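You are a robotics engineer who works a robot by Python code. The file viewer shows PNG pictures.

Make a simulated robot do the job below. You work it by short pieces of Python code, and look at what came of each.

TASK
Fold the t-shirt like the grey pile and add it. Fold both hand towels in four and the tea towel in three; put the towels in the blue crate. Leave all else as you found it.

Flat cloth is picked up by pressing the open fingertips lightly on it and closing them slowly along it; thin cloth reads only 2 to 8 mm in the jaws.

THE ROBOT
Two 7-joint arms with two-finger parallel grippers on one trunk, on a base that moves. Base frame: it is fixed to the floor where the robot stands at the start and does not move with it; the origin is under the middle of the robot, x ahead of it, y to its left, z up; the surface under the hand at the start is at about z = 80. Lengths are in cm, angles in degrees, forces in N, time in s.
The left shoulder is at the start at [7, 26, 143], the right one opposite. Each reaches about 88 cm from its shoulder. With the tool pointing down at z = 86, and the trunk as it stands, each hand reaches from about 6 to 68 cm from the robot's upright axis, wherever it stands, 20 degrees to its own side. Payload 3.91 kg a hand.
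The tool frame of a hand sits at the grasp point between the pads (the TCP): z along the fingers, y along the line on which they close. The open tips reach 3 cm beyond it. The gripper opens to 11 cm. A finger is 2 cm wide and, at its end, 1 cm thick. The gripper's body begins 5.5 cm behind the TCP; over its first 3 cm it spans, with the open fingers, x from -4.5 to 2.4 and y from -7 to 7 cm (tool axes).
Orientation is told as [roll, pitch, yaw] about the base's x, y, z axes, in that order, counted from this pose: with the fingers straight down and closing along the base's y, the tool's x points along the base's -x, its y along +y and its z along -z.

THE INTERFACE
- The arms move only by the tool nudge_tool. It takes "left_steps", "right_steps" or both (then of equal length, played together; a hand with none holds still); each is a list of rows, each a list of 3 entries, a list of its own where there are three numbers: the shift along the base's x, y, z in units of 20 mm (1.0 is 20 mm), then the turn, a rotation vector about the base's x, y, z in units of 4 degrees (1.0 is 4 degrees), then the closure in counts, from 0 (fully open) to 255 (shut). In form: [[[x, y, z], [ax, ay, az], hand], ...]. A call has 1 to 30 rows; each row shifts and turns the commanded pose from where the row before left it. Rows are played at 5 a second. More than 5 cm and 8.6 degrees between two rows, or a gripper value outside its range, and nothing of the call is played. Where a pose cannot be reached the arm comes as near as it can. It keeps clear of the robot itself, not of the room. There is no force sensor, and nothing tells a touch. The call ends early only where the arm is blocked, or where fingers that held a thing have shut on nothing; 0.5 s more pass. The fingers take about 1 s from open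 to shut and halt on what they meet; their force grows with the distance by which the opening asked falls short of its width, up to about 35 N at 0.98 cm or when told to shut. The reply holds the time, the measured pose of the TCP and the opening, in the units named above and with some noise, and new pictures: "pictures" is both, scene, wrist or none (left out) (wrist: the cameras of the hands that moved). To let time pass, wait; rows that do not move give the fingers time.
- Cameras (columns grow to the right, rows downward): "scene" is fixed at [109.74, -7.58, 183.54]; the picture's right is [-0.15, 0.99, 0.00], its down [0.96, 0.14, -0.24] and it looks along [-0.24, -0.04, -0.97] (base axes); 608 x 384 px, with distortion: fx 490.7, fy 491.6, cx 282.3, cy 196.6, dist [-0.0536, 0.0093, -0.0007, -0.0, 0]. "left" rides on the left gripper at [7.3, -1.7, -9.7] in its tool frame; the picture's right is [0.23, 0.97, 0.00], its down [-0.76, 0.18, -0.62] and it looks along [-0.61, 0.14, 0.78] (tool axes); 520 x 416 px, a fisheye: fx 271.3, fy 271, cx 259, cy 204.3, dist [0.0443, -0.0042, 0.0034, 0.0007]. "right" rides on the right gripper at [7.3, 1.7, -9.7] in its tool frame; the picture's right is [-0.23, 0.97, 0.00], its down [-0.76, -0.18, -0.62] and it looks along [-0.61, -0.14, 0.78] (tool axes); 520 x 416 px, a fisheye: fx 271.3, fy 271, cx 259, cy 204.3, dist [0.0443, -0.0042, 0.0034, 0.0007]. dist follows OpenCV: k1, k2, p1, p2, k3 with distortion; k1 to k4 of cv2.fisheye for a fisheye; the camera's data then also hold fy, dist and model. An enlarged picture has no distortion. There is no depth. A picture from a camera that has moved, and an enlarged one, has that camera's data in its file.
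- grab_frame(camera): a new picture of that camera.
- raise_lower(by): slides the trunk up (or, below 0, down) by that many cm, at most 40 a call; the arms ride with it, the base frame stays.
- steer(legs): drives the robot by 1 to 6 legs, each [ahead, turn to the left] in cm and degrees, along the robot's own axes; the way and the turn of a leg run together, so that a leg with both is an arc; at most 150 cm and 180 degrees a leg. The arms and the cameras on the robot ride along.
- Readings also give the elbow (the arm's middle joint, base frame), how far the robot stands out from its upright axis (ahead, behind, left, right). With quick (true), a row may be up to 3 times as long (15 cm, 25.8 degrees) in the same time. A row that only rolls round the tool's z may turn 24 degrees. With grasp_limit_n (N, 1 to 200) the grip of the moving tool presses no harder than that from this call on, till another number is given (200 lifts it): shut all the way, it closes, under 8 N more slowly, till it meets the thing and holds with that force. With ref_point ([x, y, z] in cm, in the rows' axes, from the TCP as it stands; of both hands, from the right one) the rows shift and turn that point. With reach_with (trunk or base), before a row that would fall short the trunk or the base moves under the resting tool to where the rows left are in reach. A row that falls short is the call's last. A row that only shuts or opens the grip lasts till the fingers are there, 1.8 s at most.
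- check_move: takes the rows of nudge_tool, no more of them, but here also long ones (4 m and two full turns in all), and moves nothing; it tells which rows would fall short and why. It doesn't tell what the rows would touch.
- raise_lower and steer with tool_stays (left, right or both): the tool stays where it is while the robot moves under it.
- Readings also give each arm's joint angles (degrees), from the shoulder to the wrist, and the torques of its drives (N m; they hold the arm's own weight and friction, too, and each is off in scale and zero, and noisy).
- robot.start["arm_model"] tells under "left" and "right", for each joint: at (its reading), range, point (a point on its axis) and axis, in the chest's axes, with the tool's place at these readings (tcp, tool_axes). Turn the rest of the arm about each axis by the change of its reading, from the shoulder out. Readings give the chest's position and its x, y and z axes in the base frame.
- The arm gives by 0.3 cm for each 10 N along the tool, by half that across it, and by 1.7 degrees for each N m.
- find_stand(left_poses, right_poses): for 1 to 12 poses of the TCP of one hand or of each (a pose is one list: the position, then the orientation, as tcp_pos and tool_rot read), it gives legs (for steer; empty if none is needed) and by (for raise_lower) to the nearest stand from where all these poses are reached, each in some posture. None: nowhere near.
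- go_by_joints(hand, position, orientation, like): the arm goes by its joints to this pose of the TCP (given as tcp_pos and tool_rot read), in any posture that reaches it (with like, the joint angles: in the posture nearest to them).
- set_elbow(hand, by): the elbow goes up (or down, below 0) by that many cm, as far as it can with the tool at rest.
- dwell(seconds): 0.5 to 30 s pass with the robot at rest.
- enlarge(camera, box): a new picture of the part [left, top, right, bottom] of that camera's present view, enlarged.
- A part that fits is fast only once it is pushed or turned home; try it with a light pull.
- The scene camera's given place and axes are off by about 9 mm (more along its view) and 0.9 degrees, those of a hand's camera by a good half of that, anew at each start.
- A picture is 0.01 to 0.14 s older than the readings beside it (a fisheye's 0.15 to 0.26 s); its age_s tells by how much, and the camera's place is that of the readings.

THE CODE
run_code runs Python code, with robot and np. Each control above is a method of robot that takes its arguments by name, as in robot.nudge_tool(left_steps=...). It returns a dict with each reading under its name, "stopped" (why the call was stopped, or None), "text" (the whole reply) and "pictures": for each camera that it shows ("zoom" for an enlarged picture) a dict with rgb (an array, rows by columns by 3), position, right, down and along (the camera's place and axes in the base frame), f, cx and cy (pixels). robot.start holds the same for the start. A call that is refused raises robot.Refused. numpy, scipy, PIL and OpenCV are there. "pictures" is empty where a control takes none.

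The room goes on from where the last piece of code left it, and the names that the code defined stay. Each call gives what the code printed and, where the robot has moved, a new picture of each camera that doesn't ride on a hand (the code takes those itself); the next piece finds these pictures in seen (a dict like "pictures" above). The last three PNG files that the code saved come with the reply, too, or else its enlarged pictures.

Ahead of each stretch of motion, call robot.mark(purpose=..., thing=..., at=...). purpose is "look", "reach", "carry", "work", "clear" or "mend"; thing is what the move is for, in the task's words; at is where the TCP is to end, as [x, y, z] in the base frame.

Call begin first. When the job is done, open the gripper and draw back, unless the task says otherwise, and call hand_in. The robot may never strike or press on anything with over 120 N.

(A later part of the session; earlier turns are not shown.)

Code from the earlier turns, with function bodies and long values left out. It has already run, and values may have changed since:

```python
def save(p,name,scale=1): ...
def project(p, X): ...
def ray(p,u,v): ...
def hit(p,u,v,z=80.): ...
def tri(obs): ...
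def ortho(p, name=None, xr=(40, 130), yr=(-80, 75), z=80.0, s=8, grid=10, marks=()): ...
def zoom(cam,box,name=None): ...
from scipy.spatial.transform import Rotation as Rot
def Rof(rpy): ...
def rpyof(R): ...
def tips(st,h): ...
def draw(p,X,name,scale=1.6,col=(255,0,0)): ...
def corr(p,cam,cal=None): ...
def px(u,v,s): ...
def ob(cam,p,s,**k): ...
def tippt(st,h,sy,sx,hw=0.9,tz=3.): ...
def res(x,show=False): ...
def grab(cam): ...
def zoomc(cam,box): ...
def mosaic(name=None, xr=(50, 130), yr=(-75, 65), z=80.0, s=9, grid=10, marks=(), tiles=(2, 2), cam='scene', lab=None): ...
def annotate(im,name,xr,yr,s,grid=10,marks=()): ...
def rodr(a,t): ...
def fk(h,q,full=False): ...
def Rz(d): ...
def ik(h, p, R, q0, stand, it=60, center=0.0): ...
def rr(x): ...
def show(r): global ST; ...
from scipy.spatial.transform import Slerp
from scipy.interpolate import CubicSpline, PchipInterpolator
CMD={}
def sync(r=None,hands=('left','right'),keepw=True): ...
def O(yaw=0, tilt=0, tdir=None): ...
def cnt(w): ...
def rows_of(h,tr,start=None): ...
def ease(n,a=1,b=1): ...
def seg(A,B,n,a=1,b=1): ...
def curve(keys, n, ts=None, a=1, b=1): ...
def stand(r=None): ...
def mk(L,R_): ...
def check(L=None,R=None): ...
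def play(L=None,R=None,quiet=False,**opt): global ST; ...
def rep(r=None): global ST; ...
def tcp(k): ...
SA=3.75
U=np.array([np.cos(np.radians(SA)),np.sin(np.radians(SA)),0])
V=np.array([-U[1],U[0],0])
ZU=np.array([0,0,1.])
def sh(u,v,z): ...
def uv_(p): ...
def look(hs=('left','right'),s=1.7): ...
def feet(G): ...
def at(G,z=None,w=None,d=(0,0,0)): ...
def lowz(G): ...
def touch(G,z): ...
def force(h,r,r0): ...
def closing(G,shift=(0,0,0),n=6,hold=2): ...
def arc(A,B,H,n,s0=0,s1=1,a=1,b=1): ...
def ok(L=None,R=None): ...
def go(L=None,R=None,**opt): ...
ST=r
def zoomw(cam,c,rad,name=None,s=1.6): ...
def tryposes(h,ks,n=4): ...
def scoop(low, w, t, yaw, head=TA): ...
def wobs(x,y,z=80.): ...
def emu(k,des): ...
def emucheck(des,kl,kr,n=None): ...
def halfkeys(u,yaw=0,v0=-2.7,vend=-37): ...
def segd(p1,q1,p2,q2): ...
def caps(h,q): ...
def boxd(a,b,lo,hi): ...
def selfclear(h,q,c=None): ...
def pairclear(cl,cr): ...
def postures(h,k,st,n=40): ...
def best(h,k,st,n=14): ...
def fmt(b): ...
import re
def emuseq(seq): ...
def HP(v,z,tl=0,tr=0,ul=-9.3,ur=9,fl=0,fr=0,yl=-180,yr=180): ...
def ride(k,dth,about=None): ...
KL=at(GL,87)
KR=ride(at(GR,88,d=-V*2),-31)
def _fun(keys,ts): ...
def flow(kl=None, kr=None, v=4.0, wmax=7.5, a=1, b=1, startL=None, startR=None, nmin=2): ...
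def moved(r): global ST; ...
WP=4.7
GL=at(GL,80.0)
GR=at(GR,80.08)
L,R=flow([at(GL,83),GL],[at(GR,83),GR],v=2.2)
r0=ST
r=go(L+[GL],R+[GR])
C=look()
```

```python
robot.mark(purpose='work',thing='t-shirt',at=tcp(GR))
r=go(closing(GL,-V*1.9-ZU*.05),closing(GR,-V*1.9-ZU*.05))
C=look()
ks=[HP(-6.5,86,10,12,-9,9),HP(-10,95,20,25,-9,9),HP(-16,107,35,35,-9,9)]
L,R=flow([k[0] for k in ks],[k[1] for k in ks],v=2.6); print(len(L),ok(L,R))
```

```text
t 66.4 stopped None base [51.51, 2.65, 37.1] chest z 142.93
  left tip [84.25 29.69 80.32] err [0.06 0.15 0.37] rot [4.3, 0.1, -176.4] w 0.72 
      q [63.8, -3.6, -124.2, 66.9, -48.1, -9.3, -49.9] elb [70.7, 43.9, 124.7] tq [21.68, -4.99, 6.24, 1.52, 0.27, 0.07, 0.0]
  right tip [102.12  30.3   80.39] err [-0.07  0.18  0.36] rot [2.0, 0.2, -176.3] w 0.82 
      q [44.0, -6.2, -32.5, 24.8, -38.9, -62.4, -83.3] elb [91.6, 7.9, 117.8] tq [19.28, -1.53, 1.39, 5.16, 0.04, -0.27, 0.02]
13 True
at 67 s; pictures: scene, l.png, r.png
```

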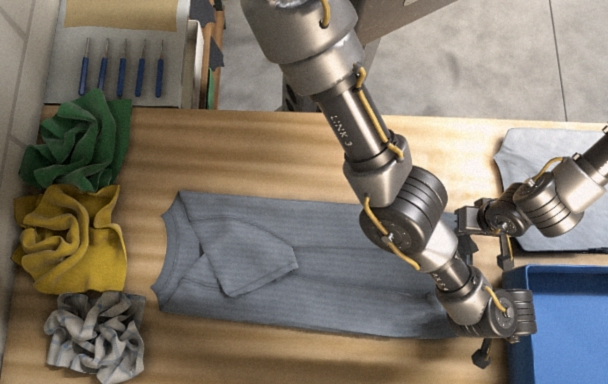

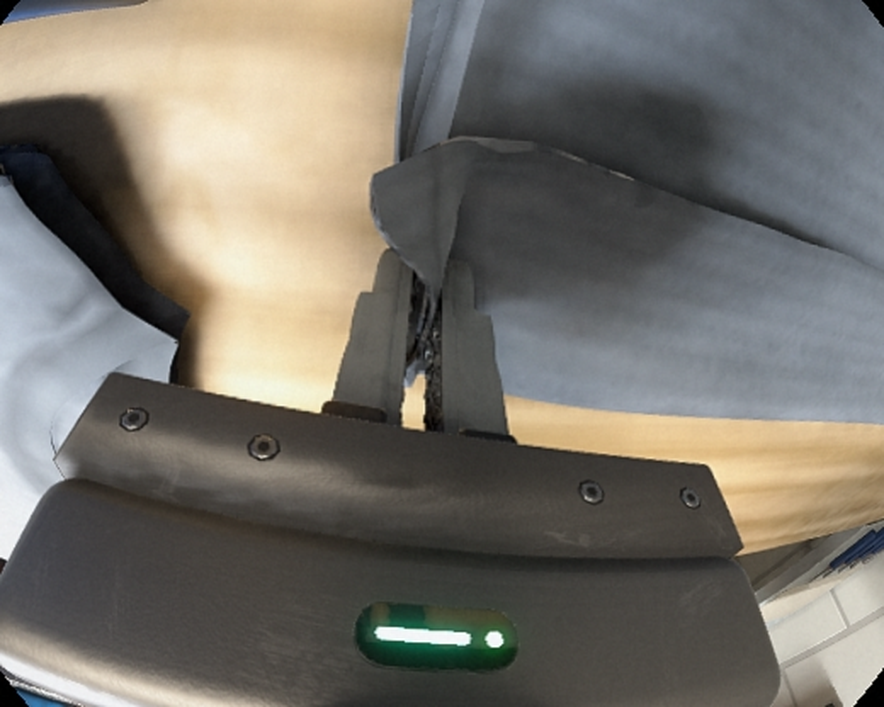

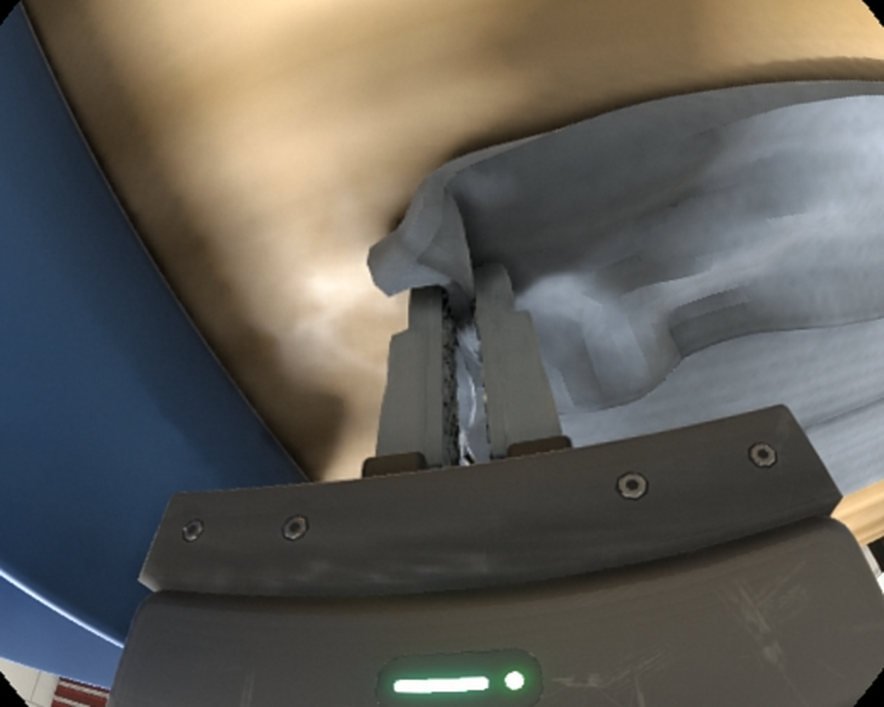

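```python
robot.mark(purpose='work',thing='t-shirt',at=tcp(ks[-1][1]))
r=go(L,R)
C=look(); _=mosaic('m.png',xr=(70,120),yr=(-45,45),s=12,grid=5)
def turncheck(h1,kl=None,kr=None,n=6,ax=None):
    b=ST['robot x, y, heading']; cz=stand()[3]; ax=ax or (b[0],b[1]); seq=[]
    for s in np.arange(1,n+1)/n: seq.append(((b[0]+(ax[0]-b[0])*s,b[1]+(ax[1]-b[1])*s,b[2]+(h1-b[2])*s,cz),CMD['left'],CMD['right']))
    for a_,b_ in zip(kl or [],kr or []): seq.append(((ax[0],ax[1],h1,cz),a_,b_))
    return emuseq(seq)
ks2=[HP(-27,102,35,30,-9,9),HP(-38,92,35,25,-9,9),HP(-47,84,35,20,-9,9),HP(-54,83,35,20,-9,9)]
for h1 in (8,4,0): print(h1,turncheck(h1,[k[0] for k in ks2],[k[1] for k in ks2]))
```

```text
t 70.3 stopped None base [51.51, 2.64, 37.1] chest z 142.81
  left tip [ 85.    17.63 107.04] err [ 0.03 -0.03  0.04] rot [34.8, -0.2, -176.1] w 0.67 
      q [79.6, 8.9, -99.2, 104.4, -51.7, 4.6, -29.9] elb [69.3, 52.6, 135.5] tq [28.48, -1.8, 12.73, 1.26, 1.03, 0.08, 0.0]
  right tip [102.92  18.8  106.96] err [-0.01 -0.04 -0.04] rot [-34.7, 0.2, -176.4] w 0.72 
      q [46.4, 45.4, -49.3, 116.6, -71.5, -23.2, -7.5] elb [105.5, -20.5, 124.8] tq [18.63, 5.59, 7.33, 3.16, 1.42, 0.15, 0.13]
8 left hand would fall short: row 10 (row 10: the arm would meet the robot's body; short by 2.2 cm and 0.0 degrees; the last pose is in reach with the trunk moved by -5.0 cm)
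4 every row is in reach
0 every row is in reach
at 71 s; pictures: scene, l.png, r.png, m.png
```

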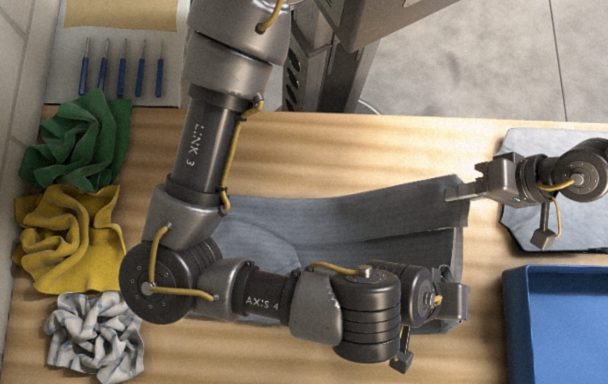

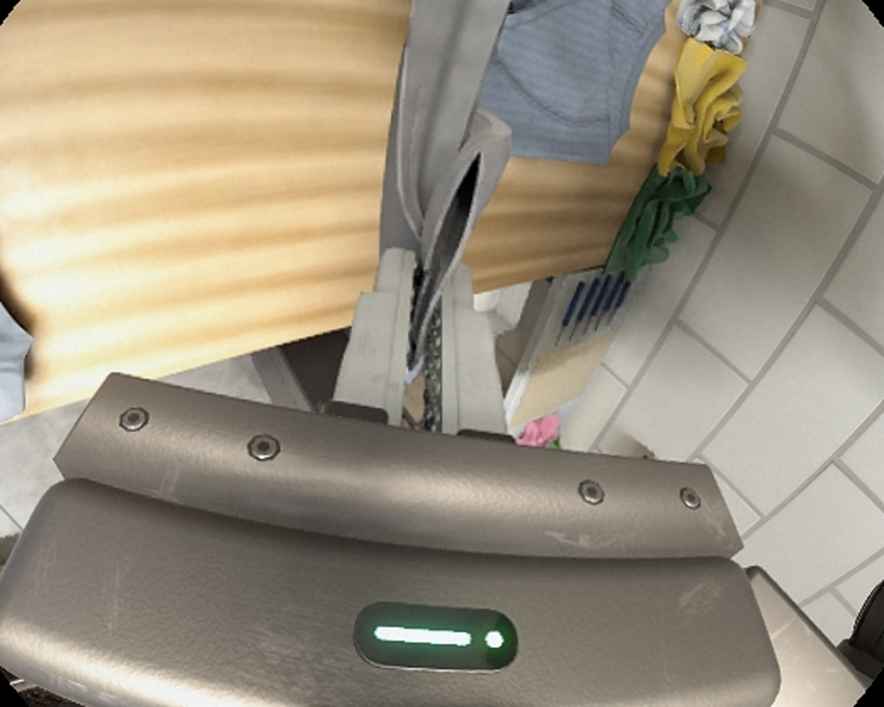

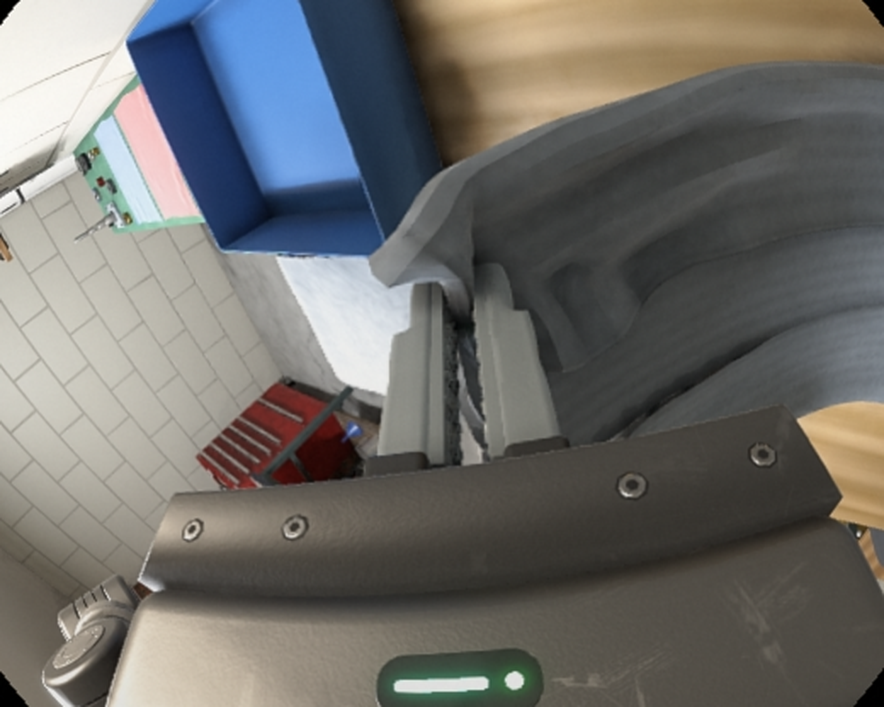

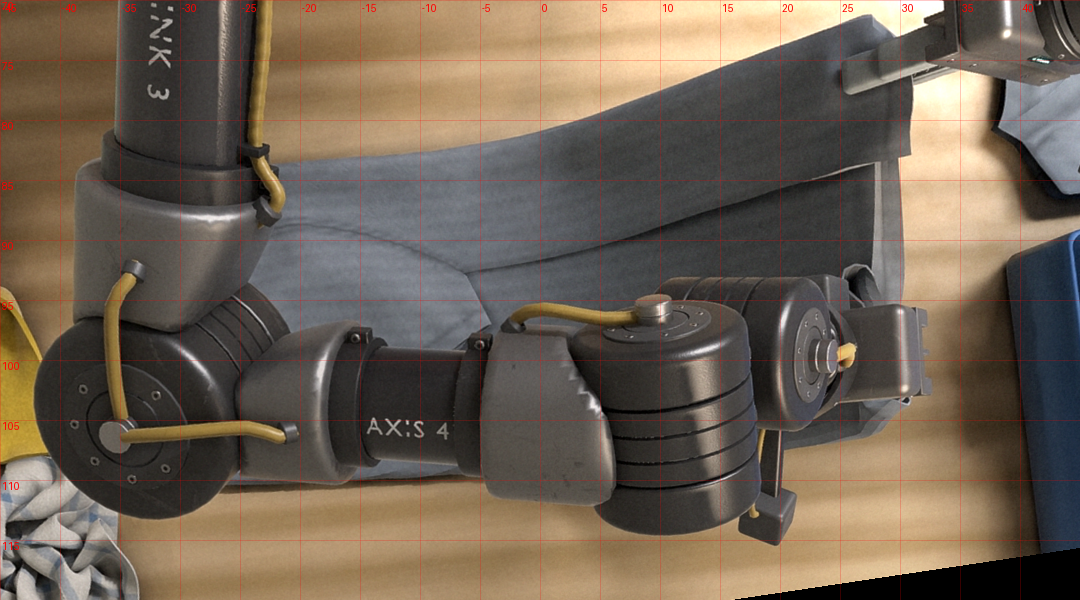

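```python
def seqcheck(steps):
    # steps: ('m',poseL,poseR) or ('t',heading,n)
    b=ST['robot x, y, heading']; d=(b[0],b[1],b[2],stand()[3]); a_,b_=CMD['left'],CMD['right']; seq=[]
    for s in steps:
        if s[0]=='m': a_,b_=s[1],s[2]; seq.append((d,a_,b_))
        elif s[0]=='t':
            h0=d[2]
            for x in np.arange(1,s[2]+1)/s[2]: d=(d[0],d[1],h0+(s[1]-h0)*x,d[3]); seq.append((d,a_,b_))
        elif s[0]=='s': d=s[1]; seq.append((d,a_,b_))
    return emuseq(seq)
M=lambda *a,**k:('m',)+HP(*a,ul=-9,ur=9,**k)
for va in (-24,-28):
  for h1 in (-10,-15):
    print(va,h1,seqcheck([M(va,107,40,35),('t',h1,8),M(-37,105,35,30),M(-49,94,35,25),M(-60,84,35,20),M(-67,83,35,20)]))
```

```text
-24 -10 left hand would fall short: row 13 (row 13: the arm would meet the robot's body; short by 4.3 cm and 0.0 degrees; the last pose is in reach with the trunk moved by -10.0 cm)
-24 -15 left hand would fall short: row 9, 13 (row 9: joint 4 at its end; short by 1.9 cm and 3.0 degrees; the last pose is in reach with the trunk moved by -5.0 cm)
right hand would fall short: row 13 (row 13: joint 3 at its end; short by 1.3 cm and 0.0 degrees; other posture ok)
-28 -10 left hand would fall short: row 13 (row 13: the arm would meet the robot's body; short by 4.3 cm and 0.0 degrees; the last pose is in reach with the trunk moved by -10.0 cm)
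-28 -15 left hand would fall short: row 13 (row 13: the arm would meet the robot's body; short by 1.6 cm and 0.0 degrees; the last pose is in reach with the trunk moved by -5.0 cm)
right hand would fall short: row 13 (row 13: joint 3 at its end; short by 1.3 cm and 0.0 degrees; other posture ok)
at 71 s; pictures: scene
```

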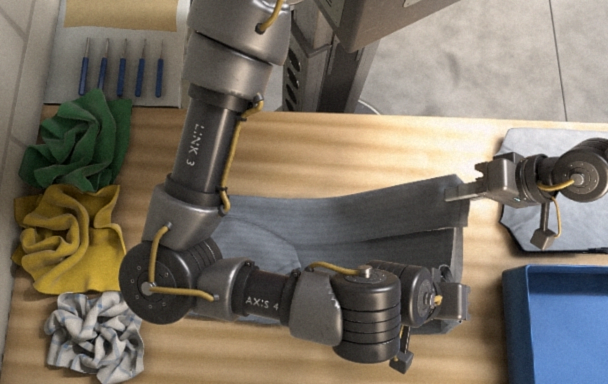

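```python
for h1,tl,tr in ((-15,47,8),(-17,45,10),(-13,50,10)):
    print(h1,seqcheck([M(-30,107,40,35),('t',h1,8),M(-39,103,40,28),M(-49,94,42,20),M(-60,84,tl,tr),M(-67,83,tl,tr)]))
```

```text
-15 every row is in reach
-17 right hand would fall short: row 13 (row 13: joint 3 at its end; short by 1.3 cm and 0.0 degrees; other posture ok)
-13 left hand would fall short: row 13 (row 13: the arm would meet the robot's body; short by 0.7 cm and 0.0 degrees; the last pose is in reach with the trunk moved by -5.0 cm)
at 71 s; pictures: scene
```

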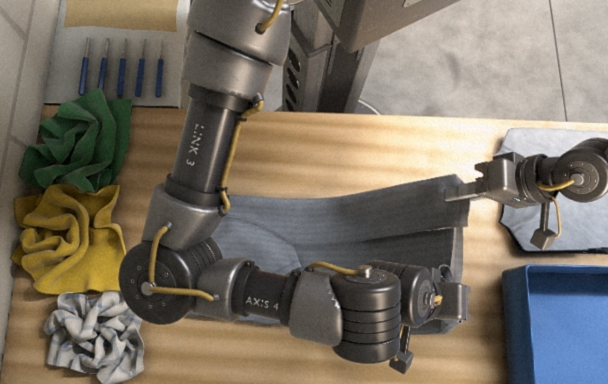

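```python
k=M(-30,107,40,35)
L,R=flow([k[1]],[k[2]],v=2.8)
robot.mark(purpose='work',thing='t-shirt',at=tcp(k[2]))
r=go(L,R)
r=moved(robot.steer(legs=[[0,-52]],tool_stays='both'))
C=look(); _=mosaic('m.png',xr=(70,120),yr=(-45,45),s=12,grid=5)
```

```text
t 72.8 stopped None base [51.51, 2.65, 37.1] chest z 142.85
  left tip [ 85.91   3.66 106.96] err [ 0.03 -0.03 -0.04] rot [39.9, 0.0, -176.3] w 0.67 
      q [74.2, -6.7, -98.8, 99.0, -47.8, -2.1, -23.6] elb [74.3, 43.5, 132.3] tq [25.39, -3.69, 12.94, 2.27, 1.32, 0.12, -0.05]
  right tip [103.84   4.82 107.  ] err [-0.01 -0.05 -0.  ] rot [-35.2, 0.1, -176.4] w 0.72 
      q [30.0, 69.5, -41.5, 126.2, -57.1, -12.0, -17.9] elb [101.5, -35.4, 130.8] tq [12.11, 11.92, 7.23, 3.44, 1.35, 0.11, 0.01]
t 81.0 stopped None base [51.92, 3.01, -14.7] chest z 142.81
  left tip [ 85.9    3.74 106.95] err [0. 0. 0.] rot [39.8, 0.0, -176.3] w 0.67 
      q [65.4, 46.9, -98.5, 142.8, -39.2, -39.0, -4.1] elb [95.9, 44.6, 130.7] tq [19.49, 2.81, 8.48, 3.52, 1.21, -0.14, -0.03]
  right tip [103.87   4.96 106.95] err [0. 0. 0.] rot [-34.8, -0.2, -176.4] w 0.72 
      q [67.5, -5.0, -68.9, 61.4, -74.8, -4.4, -51.3] elb [87.1, -26.9, 129.5] tq [25.41, -3.37, 6.83, 4.28, 1.08, 0.4, 0.0]
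at 81 s; pictures: scene, l.png, r.png, m.png
```

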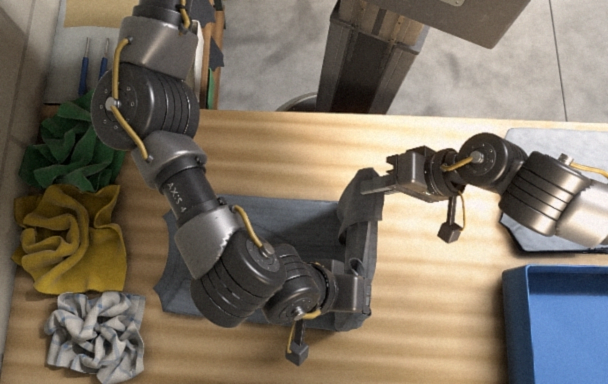

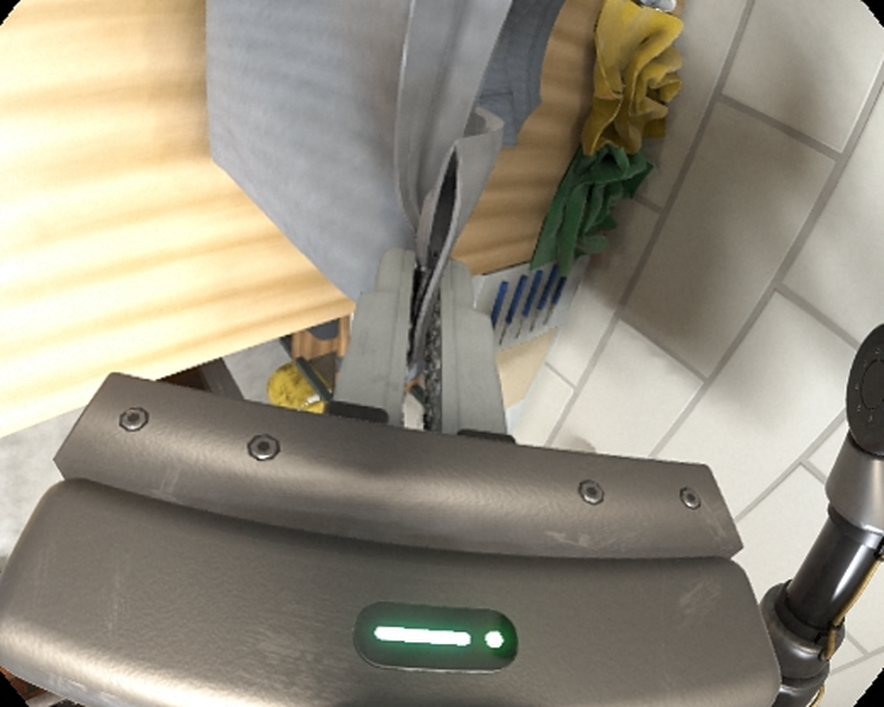

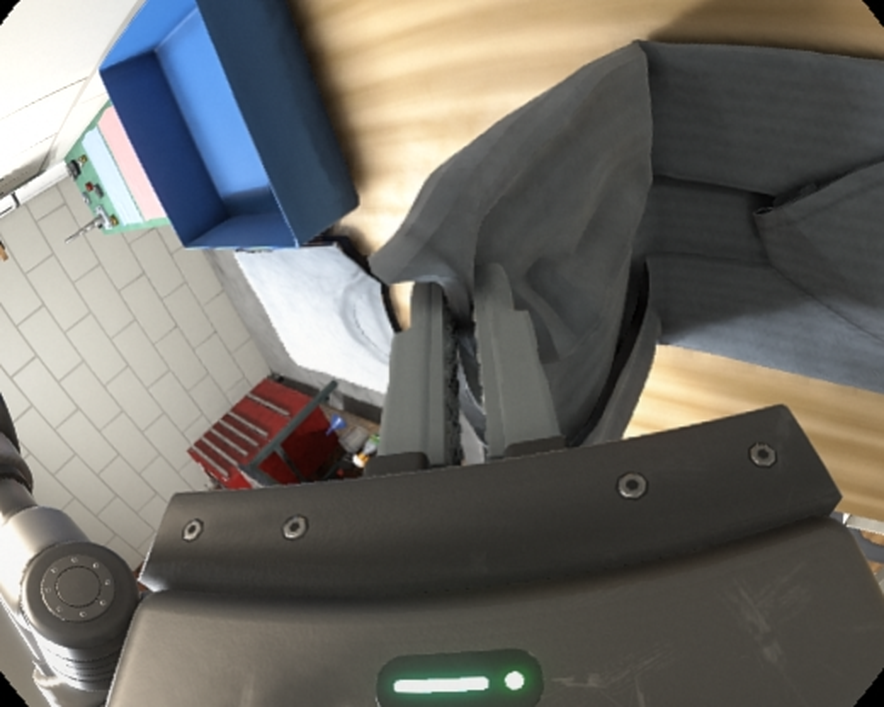

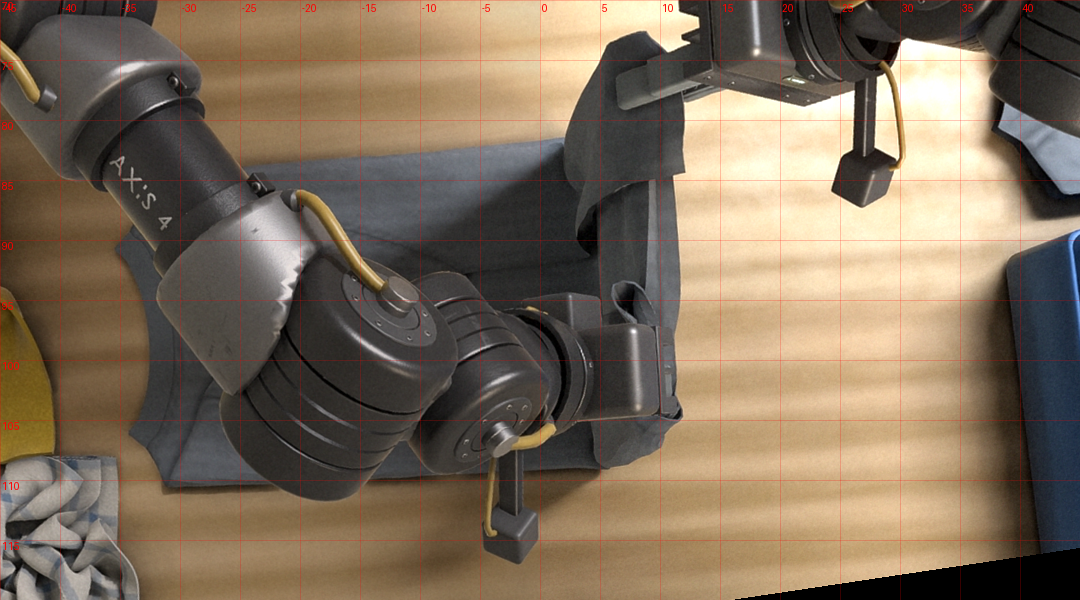

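```python
ks=[M(-38,102.5,40,28),M(-47,94,42,20),M(-55.5,86,42,12)]
L,R=flow([k[1] for k in ks],[k[2] for k in ks],v=2.6)
robot.mark(purpose='work',thing='t-shirt',at=tcp(ks[-1][2]))
r=go(L,R)
C=look(); _=mosaic('m.png',xr=(70,120),yr=(-45,25),s=15,grid=5)
```

```text
t 84.8 stopped None base [51.92, 3.01, -14.7] chest z 142.77
  left tip [ 87.54 -21.74  85.94] err [-0.01  0.01 -0.06] rot [42.0, 0.0, -176.3] w 0.67 
      q [44.8, 6.1, -99.6, 79.8, -16.5, -27.5, -32.4] elb [90.7, 20.6, 115.5] tq [22.72, -5.41, 9.29, 4.32, 1.24, 0.15, -0.01]
  right tip [105.51 -20.56  85.99] err [ 0.    0.02 -0.01] rot [-11.9, 0.3, -176.1] w 0.72 
      q [64.0, 0.9, -97.8, 31.7, -60.9, 4.5, -77.7] elb [85.1, -30.2, 125.8] tq [26.39, -1.65, 3.81, 1.75, 0.38, 0.23, -0.02]
at 85 s; pictures: scene, l.png, r.png, m.png
```

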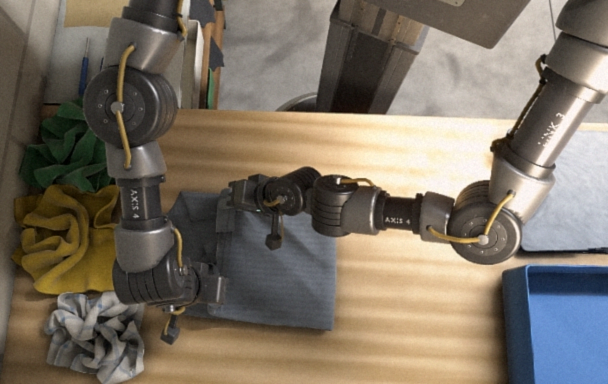

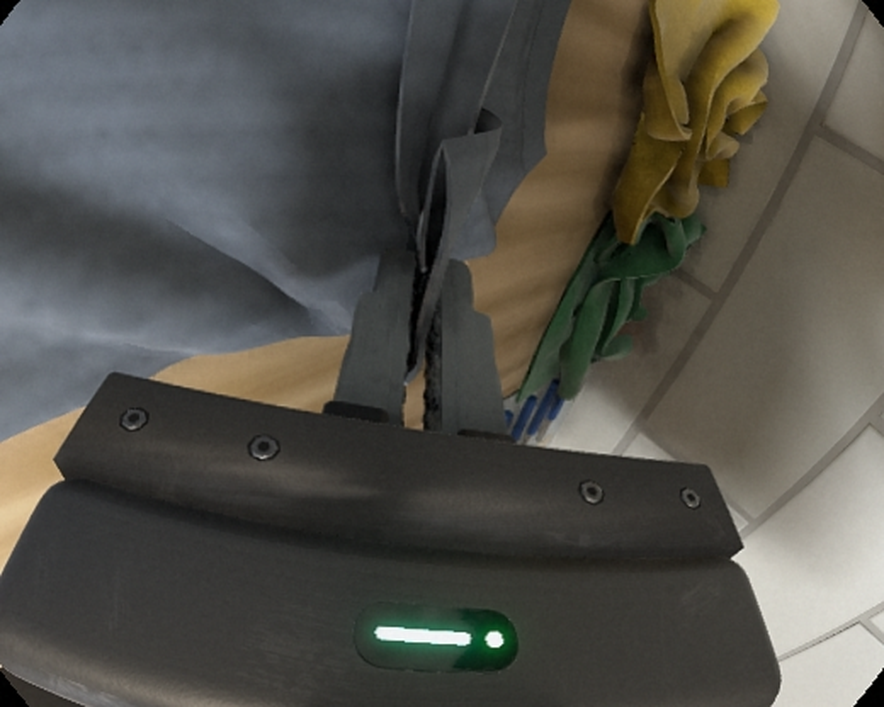

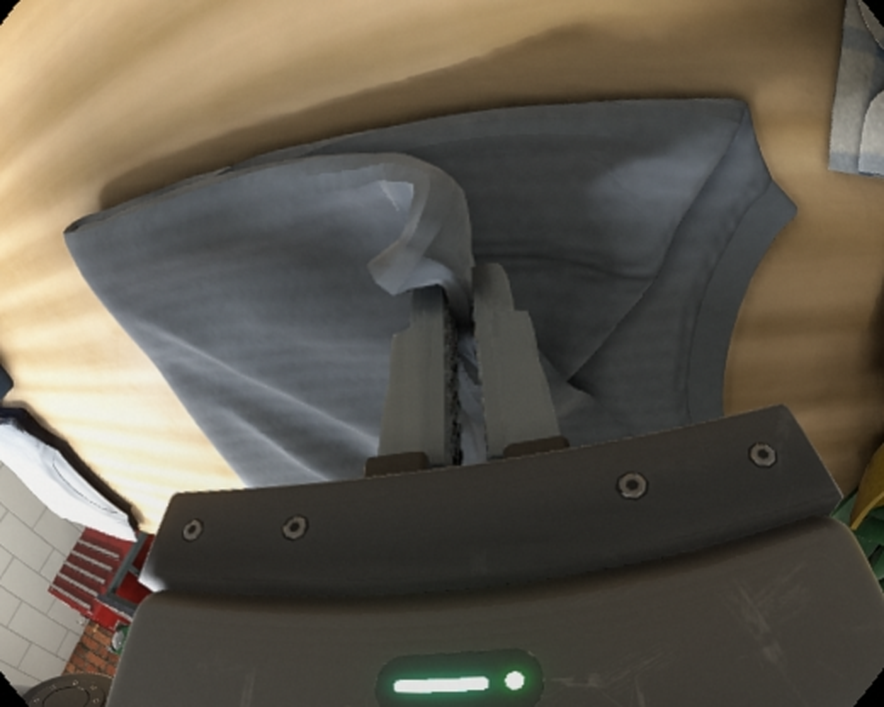

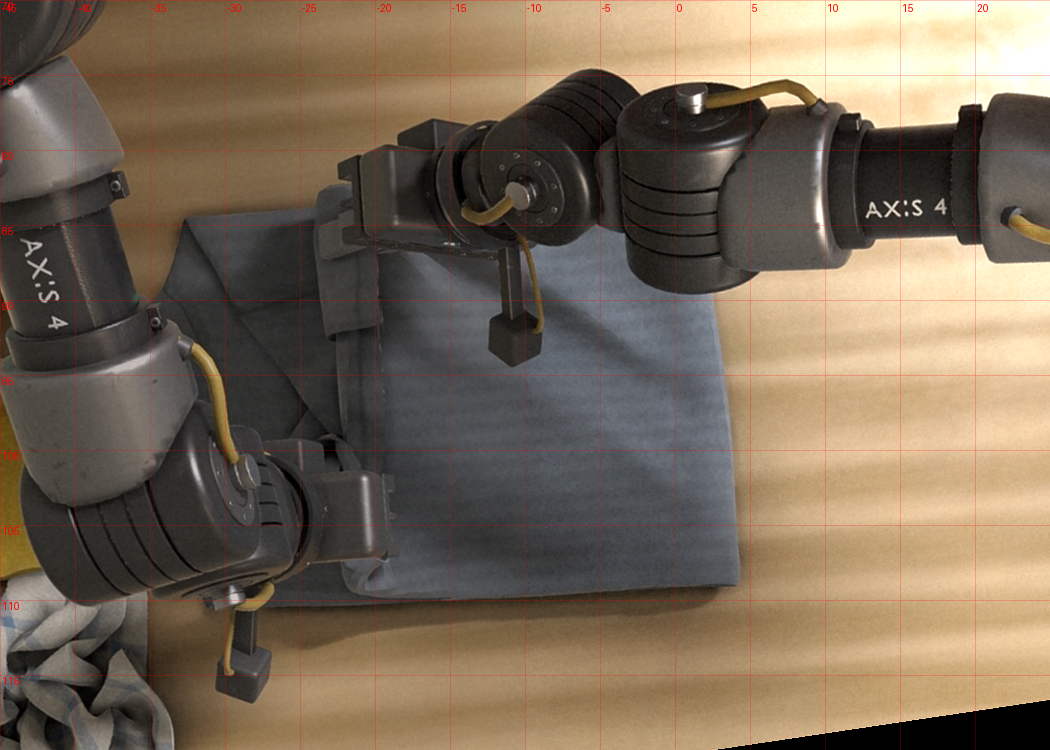

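```python
kl=HP(-59.8,83.7,45,10,-9,9)[0]; kr=HP(-60.5,83.4,45,10,-9,9)[1]
L,R=flow([kl],[kr],v=1.6)
L+=[at(kl,w=2.6,d=-V*.7+ZU*.4),at(kl,w=3,d=-V*1.8+ZU*.6)]; R+=[at(kr,w=2.6,d=-V*.6),at(kr,w=3,d=-V*1.6)]
l2,r2=flow([(sh(-9,-67.0,84.2),HP(0,0,47,8)[0][1],3),(sh(-9,-66,90),HP(0,0,47,8)[0][1],3)],[(sh(9,-67,83.1),HP(0,0,47,6)[1][1],3),(sh(9,-66,90),HP(0,0,47,6)[1][1],3)],v=1.7,a=0,startL=L[-1],startR=R[-1])
L+=l2; R+=r2
robot.mark(purpose='work',thing='t-shirt',at=tcp(R[-1]))
r=go(L,R)
C=look(); _=mosaic('m.png',xr=(70,120),yr=(-45,25),s=15,grid=5)
```

```text
t 89.0 stopped None base [51.92, 3.01, -14.7] chest z 142.81
  left tip [ 88.25 -32.28  89.97] err [ 0.02 -0.05 -0.03] rot [47.1, 0.2, -175.9] w 3.07 
      q [47.2, -7.1, -97.2, 65.6, -16.3, -22.7, -31.2] elb [89.1, 12.0, 117.3] tq [24.56, -10.2, 9.32, 3.69, 1.15, 0.22, -0.03]
  right tip [106.25 -31.08  90.01] err [ 0.05 -0.03  0.01] rot [-6.1, 0.2, -176.1] w 3.05 
      q [72.8, 9.7, -111.9, 41.9, -58.6, 11.8, -71.2] elb [85.4, -36.5, 130.6] tq [27.06, 0.08, 4.49, -0.18, 0.17, 0.18, 0.02]
at 89 s; pictures: scene, l.png, r.png, m.png
```

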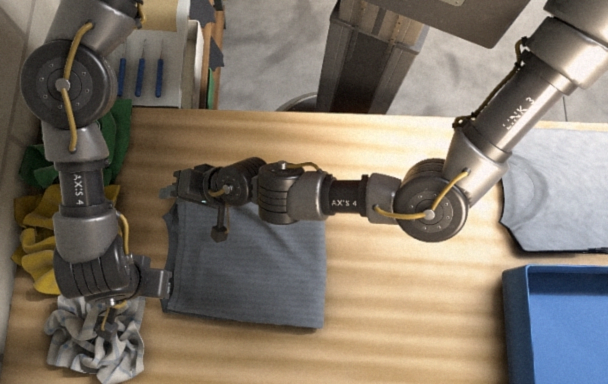

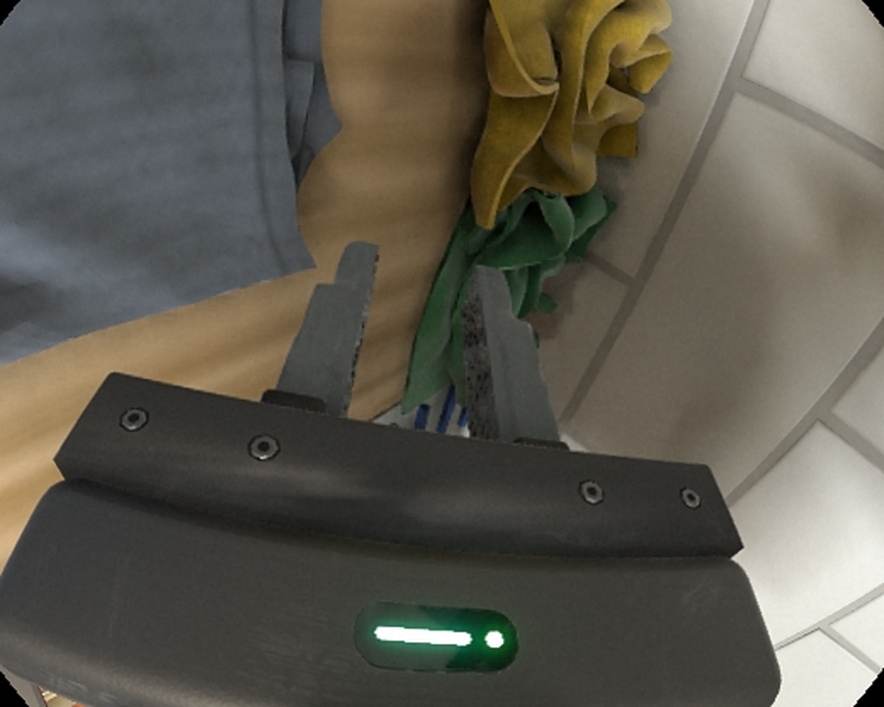

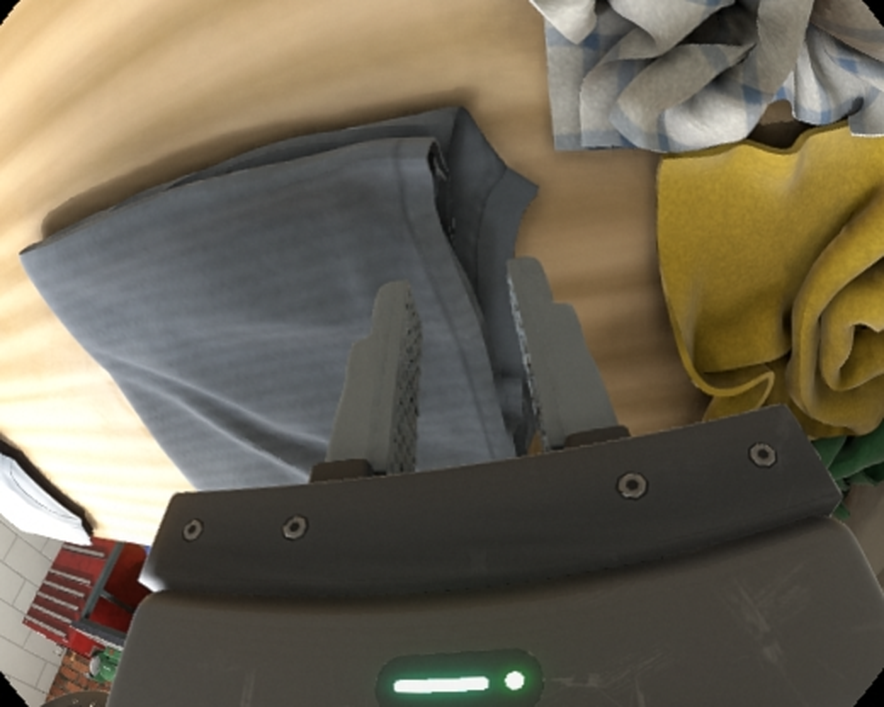

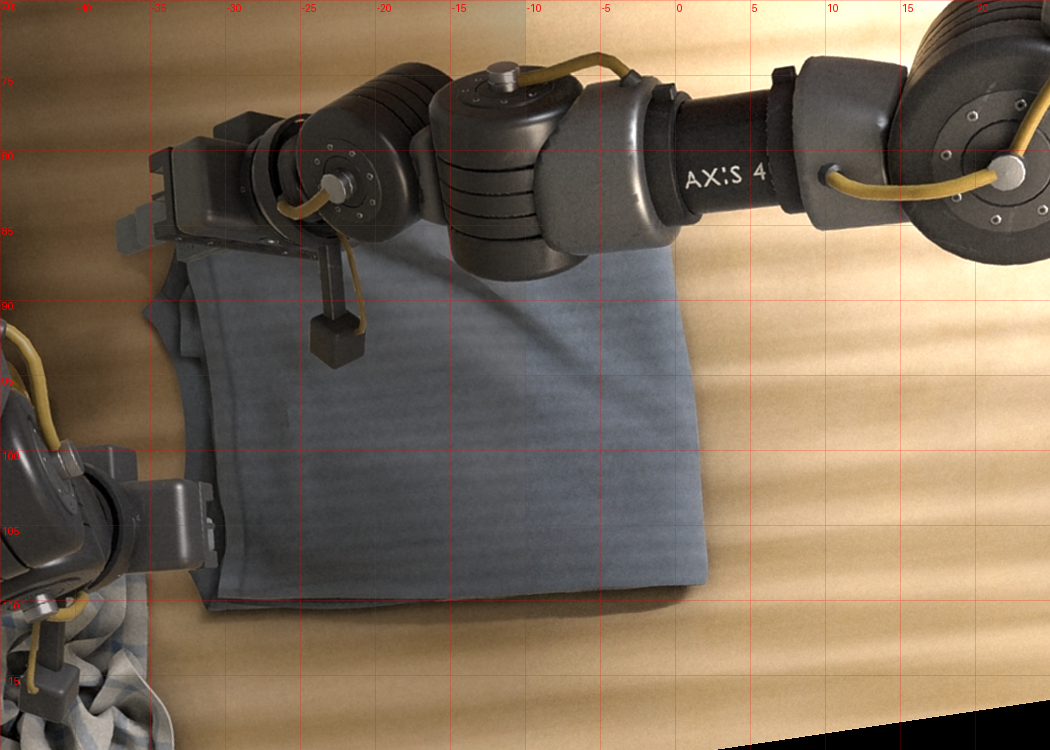

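```python
def PP(c,phi,z,tl,tr,w=0,half=8.8):
    e=Rz(phi)@U; c=np.array([c[0],c[1],z])
    return (c+e*half,O(SA-180+phi,tl,SA-90+phi),w),(c-e*half,O(SA+phi,tr,SA-90+phi),w)
PA=7.2; PU=np.array([np.cos(np.radians(PA)),np.sin(np.radians(PA)),0]); PV=np.array([-PU[1],PU[0],0]); PE=np.array([69.6,71.75,0])
PHI=180+PA-SA
def pl(v): return PE+PV*v
lay=[(pl(-38),118,-50,55),(pl(-26),106,-40,40),(pl(-15),95,-30,25),(pl(-4),85,-15,10),(pl(3),85,-15,10)]
for st in [(28,41,35,143),(24,38,30,143),(24,36,38,143),(30,32,45,143),(22,42,25,143)]:
    print(st)
    for c,z,tl,tr in lay:
        a,b=PP(c,PHI,z,tl,tr)
        bl=best('left',a,st,7); br=best('right',b,st,7)
        print('  ',np.round(c[:2]),z,fmt(bl),'|',fmt(br), None if bl is None or br is None else round(pairclear(caps('left',bl[0]),caps('right',br[0])),1))
```

```text
(28, 41, 35, 143)
   [74. 34.] 118 [66, -15, -75, 96, -64, -9, 160] c0.4 m8 | [65, 93, -83, 122, -27, 22, -29] c9.0 m22 13.0
   [73. 46.] 106 [54, -3, -71, 95, -75, -15, 144] c2.0 m8 | [27, 54, -29, 116, -68, -11, -29] c6.8 m16 10.1
   [71. 57.] 95 none | [84, 31, -130, 98, -22, -10, -2] c6.8 m16 None
   [70. 68.] 85 [59, 9, -101, 76, -57, -14, 123] c3.9 m26 | [57, 4, -81, 44, -59, -21, -34] c3.1 m24 7.2
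   [69. 75.] 85 [66, 14, -112, 76, -49, -4, 122] c4.9 m34 | [43, -12, -20, 30, -26, -64, -104] c0.7 m10 5.7
(24, 38, 30, 143)
   [74. 34.] 118 [63, -9, -66, 93, -70, -9, 155] c1.2 m13 | [40, 73, -40, 110, -50, 20, -32] c8.9 m33 13.0
   [73. 46.] 106 [72, 6, -94, 95, -50, 0, 151] c3.7 m21 | [71, 53, -91, 103, -39, 0, -24] c7.6 m40 10.1
   [71. 57.] 95 [13, -21, -19, 88, 43, -113, -39] c-4.5 m2 | [73, 25, -105, 79, -41, -4, -16] c6.5 m41 7.9
   [70. 68.] 85 [59, 13, -97, 70, -58, -10, 119] c4.5 m26 | [52, -17, -9, 10, -8, -57, -131] c0.4 m6 5.7
   [69. 75.] 85 [69, 16, -119, 71, -43, 4, 124] c5.3 m28 | none None
(24, 36, 38, 143)
   [74. 34.] 118 [72, -13, -78, 87, -59, 3, 153] c0.8 m9 | [9, 86, -21, 116, -34, 21, -27] c8.9 m27 13.0
   [73. 46.] 106 [86, -5, -115, 90, -29, 13, 157] c2.4 m15 | [54, 61, -70, 108, -46, -5, -24] c7.3 m35 10.1
   [71. 57.] 95 [52, 1, -68, 69, -78, -15, 113] c2.6 m6 | [67, 34, -94, 85, -46, -11, -17] c6.7 m38 7.9
   [70. 68.] 85 [58, 3, -93, 54, -63, -9, 106] c2.9 m21 | [48, -5, -23, 24, -38, -57, -95] c2.0 m17 5.9
   [69. 75.] 85 [70, 5, -122, 57, -44, 13, 118] c3.6 m25 | none None
(30, 32, 45, 143)
   [74. 34.] 118 [75, -10, -84, 98, -54, 6, 158] c1.4 m13 | [99, 99, -117, 132, -26, 9, -23] c8.2 m12 13.0
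   [73. 46.] 106 [69, 1, -89, 93, -61, 4, 140] c2.9 m23 | [27, 58, -35, 121, -59, -19, -18] c6.0 m22 10.1
   [71. 57.] 95 [71, 5, -106, 82, -51, 7, 128] c3.5 m27 | [76, 36, -113, 97, -34, -17, 0] c6.2 m33 7.9
   [70. 68.] 85 [58, 5, -93, 58, -64, -9, 101] c3.2 m19 | [60, 2, -89, 36, -56, -13, -25] c2.9 m25 7.2
   [69. 75.] 85 [66, 7, -111, 55, -54, 8, 103] c3.7 m29 | none None
(22, 42, 25, 143)
   [74. 34.] 118 [73, -8, -80, 92, -54, -4, 162] c1.7 m9 | [98, 71, -117, 103, -25, 32, -28] c9.4 m30 13.0
   [73. 46.] 106 [71, 5, -92, 94, -50, -4, 154] c3.6 m18 | [73, 50, -91, 97, -41, 7, -29] c8.1 m42 10.1
   [71. 57.] 95 [63, 12, -94, 87, -54, -6, 138] c4.5 m30 | [66, 23, -88, 72, -53, -6, -31] c6.2 m31 7.9
   [70. 68.] 85 [48, 14, -75, 69, -69, -25, 113] c4.4 m15 | none None
   [69. 75.] 85 [59, 21, -97, 72, -56, -8, 118] c5.7 m28 | none None
at 89 s; pictures: none, as the robot has not moved
```

```python
FC=np.array([96.0,0.75,0])   # middle of the folded end
cz=stand()[3]
def fc(v): return FC+V*v
def mm(*a,**k): return ('m',)+PP(*a,**k)
sw1=('m',(sh(-6,-45,93),O(SA-180,42,SA-90),4),(sh(8,-66,93),O(SA+130),4))
sw2=('m',(sh(7,-28,92),O(SA-180,35,SA-90),5),(sh(-8,-58,92),O(SA+60),5))
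for h1 in (0,8):
  for tr in (30,):
    steps=[sw1,sw2,('t',h1,1),mm(fc(3),0,88,33,tr),mm(fc(-2),0,81.5,33,tr),mm(fc(-6),0,94,35,0),mm(fc(-10),0,106,45,-30),mm(fc(-10),0,117,55,-45),
       mm(fc(-6),30,117,55,-10),mm(fc(0),60,117,60,30),mm(fc(4),90,117,60,60),
       ('s',(51.9,3,h1,cz)),]
    print(h1,tr,seqcheck(steps))
```

```text
0 30 left hand would fall short: row 11, 12 (row 11: joint 3, 4, 6 at its end; short by 1.0 cm and 6.0 degrees; the last pose is in reach with the trunk moved by -35.0 cm)
right hand would fall short: row 4, 5, 6, 7, 11, 12 (row 4: joint 5, 7 at its end; short by 9.7 cm and 23.0 degrees; the last pose is in reach with the trunk moved by -30.0 cm)
8 30 left hand would fall short: row 11, 12 (row 11: the arm can't take that pose from this posture; short by 6.0 cm and 29.0 degrees; the last pose is in reach with the trunk moved by -25.0 cm)
right hand would fall short: row 4, 5, 6, 7, 10, 11, 12 (row 4: joint 5, 7 at its end; short by 13.4 cm and 31.0 degrees; the last pose is in reach with the trunk moved by -35.0 cm)
at 89 s; pictures: scene
```

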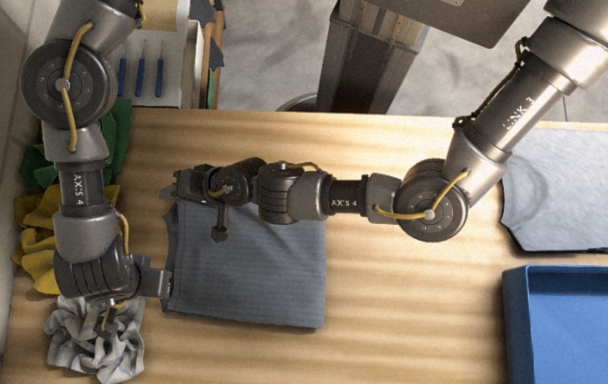

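```python
def lst(h,k,st,n=24,m=4):
    ps=[p for p in postures(h,k,st,n) if p[1]>-1.0]; ps.sort(key=lambda t:t[0][2])
    if not ps: return 'none'
    idx=sorted(set(np.linspace(0,len(ps)-1,m).astype(int)))
    return ' ; '.join(fmt(ps[i]) for i in idx)
for st in [(51.9,3,-14.7,143),(51.9,3,0,143),(51.9,3,12,143),(43,5.3,-14.7,143),(44,16,-25,143)]:
  for tr in (10,30):
    a,b=PP(fc(-2.5),0,81,tr,tr)
    print(st,tr,'\n   R',lst('right',b,st),'\n   L',lst('left',a,st,10,2))
```

```text
(51.9, 3, -14.7, 143) 10 
   R [57, -19, -122, 60, -68, -22, 158] c-0.6 m3 ; [56, -18, -118, 59, -69, -24, 156] c-0.5 m4 ; [52, -16, -110, 58, -73, -32, 150] c-0.3 m6 ; [44, -13, -92, 55, -78, -48, 140] c-0.1 m5 
   L [72, 2, -143, 64, -24, 3, 2] c3.4 m4 ; [18, -10, -5, 66, -7, -80, -147] c-0.3 m13
(51.9, 3, -14.7, 143) 30 
   R none 
   L [68, 13, -143, 69, 0, 1, -7] c5.0 m4 ; [21, 5, -10, 59, -57, -47, -98] c3.4 m26
(51.9, 3, 0, 143) 10 
   R [54, -2, -110, 75, -74, -32, 168] c2.0 m3 ; [48, 0, -98, 73, -80, -41, 163] c2.1 m3 ; [8, 1, -45, 85, -13, -97, 54] c1.0 m18 ; [12, -6, -29, 74, -78, -98, 104] c-0.6 m6 
   L [65, -18, -145, 36, -31, 19, -9] c0.0 m2 ; [33, -15, -23, 38, -24, -67, -127] c-0.4 m8
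(51.9, 3, 0, 143) 30 
   R [20, -4, -73, 69, 20, -107, 44] c-0.7 m8 ; [19, -4, -70, 69, 10, -107, 51] c-0.1 m8 ; [19, -4, -69, 69, 8, -107, 52] c0.0 m8 ; [17, -6, -55, 67, -29, -107, 79] c-0.5 m7 
   L [65, -5, -145, 48, -4, 16, -8] c2.0 m2 ; [41, -3, -46, 33, -51, -25, -92] c1.7 m19
(51.9, 3, 12, 143) 10 
   R [71, -5, -145, 91, -48, -17, -162] c2.2 m2 ; [3, 8, -46, 94, 14, -98, 40] c-0.4 m16 ; [1, 6, -35, 94, -16, -99, 59] c1.3 m16 ; [2, -3, -17, 88, -68, -102, 93] c1.0 m13 
   L none
(51.9, 3, 12, 143) 30 
   R [63, -18, -144, 69, -69, -2, -163] c-0.0 m2 ; [16, 5, -66, 79, 17, -111, 51] c-0.4 m4 ; [14, 5, -59, 80, 2, -110, 61] c0.5 m4 ; [10, 1, -44, 78, -32, -112, 82] c1.6 m3 
   L none
(43, 5.3, -14.7, 143) 10 
   R [38, -14, -58, 40, -56, -70, 90] c-0.4 m8 ; [35, -14, -54, 43, -52, -75, 83] c-0.5 m9 ; [34, -14, -53, 44, -50, -76, 80] c-0.6 m9 ; [31, -13, -49, 47, -42, -80, 71] c-0.7 m9 
   L [60, -10, -145, 14, -30, 34, -12] c1.1 m2 ; [51, -16, 26, 9, 30, -48, 168] c0.9 m3
(43, 5.3, -14.7, 143) 30 
   R none 
   L [64, 5, -143, 38, -1, 23, -4] c3.6 m4 ; [41, -18, 46, 35, 21, -62, 151] c0.4 m4
(44, 16, -25, 143) 10 
   R [53, -16, -98, 35, -65, -32, 111] c-0.3 m6 ; [45, -13, -71, 37, -62, -56, 92] c0.1 m10 ; [39, -11, -59, 42, -56, -68, 79] c0.3 m11 ; [29, -10, -47, 53, -30, -82, 46] c-0.2 m12 
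   L [60, -10, -145, 13, -30, 32, -2] c1.1 m2 ; [42, -14, 9, 24, 16, -60, -164] c0.7 m8
(44, 16, -25, 143) 30 
   R none 
   L [65, 6, -144, 43, 0, 15, 6] c3.8 m2 ; [40, -21, 50, 40, 23, -58, 155] c0.0 m2
at 89 s; pictures: none, as the robot has not moved
```

```python
robot.mark(purpose='reach',thing='t-shirt',at=[105,1,90])
r=moved(robot.steer(legs=[[0,12]]))
a,b=PP(fc(-2.0),0,88,12,12,4.6)
L,_=flow([(sh(0,-38,92),O(SA-180,30,SA-90),4),a],None)
r=go(L,None)
bq=at(b,91)
q,e,an,_=ik('right',tcp(bq),bq[1],[8,1,-45,85,-13,-97,54],stand(),center=0.1); print(q,e,an,selfclear('right',q))
q0=np.array(ST['right_joint angles']); st=stand(); cl=caps('left',np.array(ST['left_joint angles']))
for s in np.linspace(0,1,9):
    qq=q0+(q-q0)*s; p,Rr=fk('right',qq); print(np.round(Rz(st[2])@(p+3*Rr[:,2])+[st[0],st[1],st[3]],1),np.round(Rr[:,2],2),round(selfclear('right',qq),1),round(pairclear(cl,caps('right',qq)),1))
C=look(); _=mosaic('m.png',xr=(70,120),yr=(-45,25),s=15,grid=5)
```

```text
t 90.8 stopped None base [51.57, 3.08, -2.9] chest z 142.81
  left tip [ 94.67 -24.08  89.96] err [0. 0. 0.] rot [47.0, 0.2, -164.1] w 3.07 
      q [47.2, -7.0, -97.2, 65.7, -16.3, -22.7, -31.3] elb [86.4, 19.6, 117.3] tq [23.76, -10.2, 9.3, 3.8, 1.19, 0.11, -0.05]
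  right tip [112.04 -19.25  90.  ] err [0. 0. 0.] rot [-6.1, 0.1, -164.3] w 3.05 
      q [72.8, 9.6, -112.0, 41.7, -58.7, 11.9, -71.3] elb [92.8, -28.7, 130.6] tq [28.1, 0.52, 5.05, -0.39, 0.35, 0.12, 0.03]
t 93.3 stopped None base [51.57, 3.08, -2.9] chest z 142.89
  left tip [104.95  -0.57  88.03] err [0.03 0.1  0.03] rot [12.3, -0.1, -176.4] w 4.66 
      q [65.6, 0.5, -102.0, 56.9, -55.6, -8.0, -29.5] elb [93.9, 24.1, 126.7] tq [31.51, -4.14, 8.62, 1.19, 0.48, -0.16, -0.03]
  right tip [112.04 -19.16  90.03] err [0.   0.09 0.03] rot [-6.1, 0.1, -164.3] w 3.05 
      q [72.8, 9.6, -112.1, 41.5, -58.6, 12.0, -71.3] elb [92.8, -28.6, 130.6] tq [26.77, 0.2, 4.28, -0.34, 0.26, 0.05, 0.12]
[  13.47751339    2.23857479  -57.49552709   99.24895771   12.34832891
 -111.59204489   37.50831967] 1.2507457887169104 2.7921017328727697 -1.6910406758844707
[112.1 -19.3  90.1] [-0.03  0.1  -0.99] 4.3 8.7
[110.8 -11.9  85.3] [ 0.1   0.16 -0.98] 4.0 1.6
[109.3  -4.6  83.2] [ 0.24  0.22 -0.94] 3.7 -2.5
[107.7   1.3  83.3] [ 0.38  0.26 -0.89] 3.4 -4.8
[106.    4.6  84.8] [ 0.48  0.23 -0.85] 2.6 -5.5
[103.6   5.1  86.7] [ 0.53  0.13 -0.84] 0.7 -4.8
[99.9  3.4 88. ] [ 0.48  0.   -0.88] -0.7 -2.0
[94.5  0.5 88.9] [ 0.32 -0.12 -0.94] -1.6 2.3
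[87.2 -2.3 89.8] [ 0.05 -0.17 -0.98] -1.7 6.8
at 93 s; pictures: scene, l.png, r.png, m.png
```

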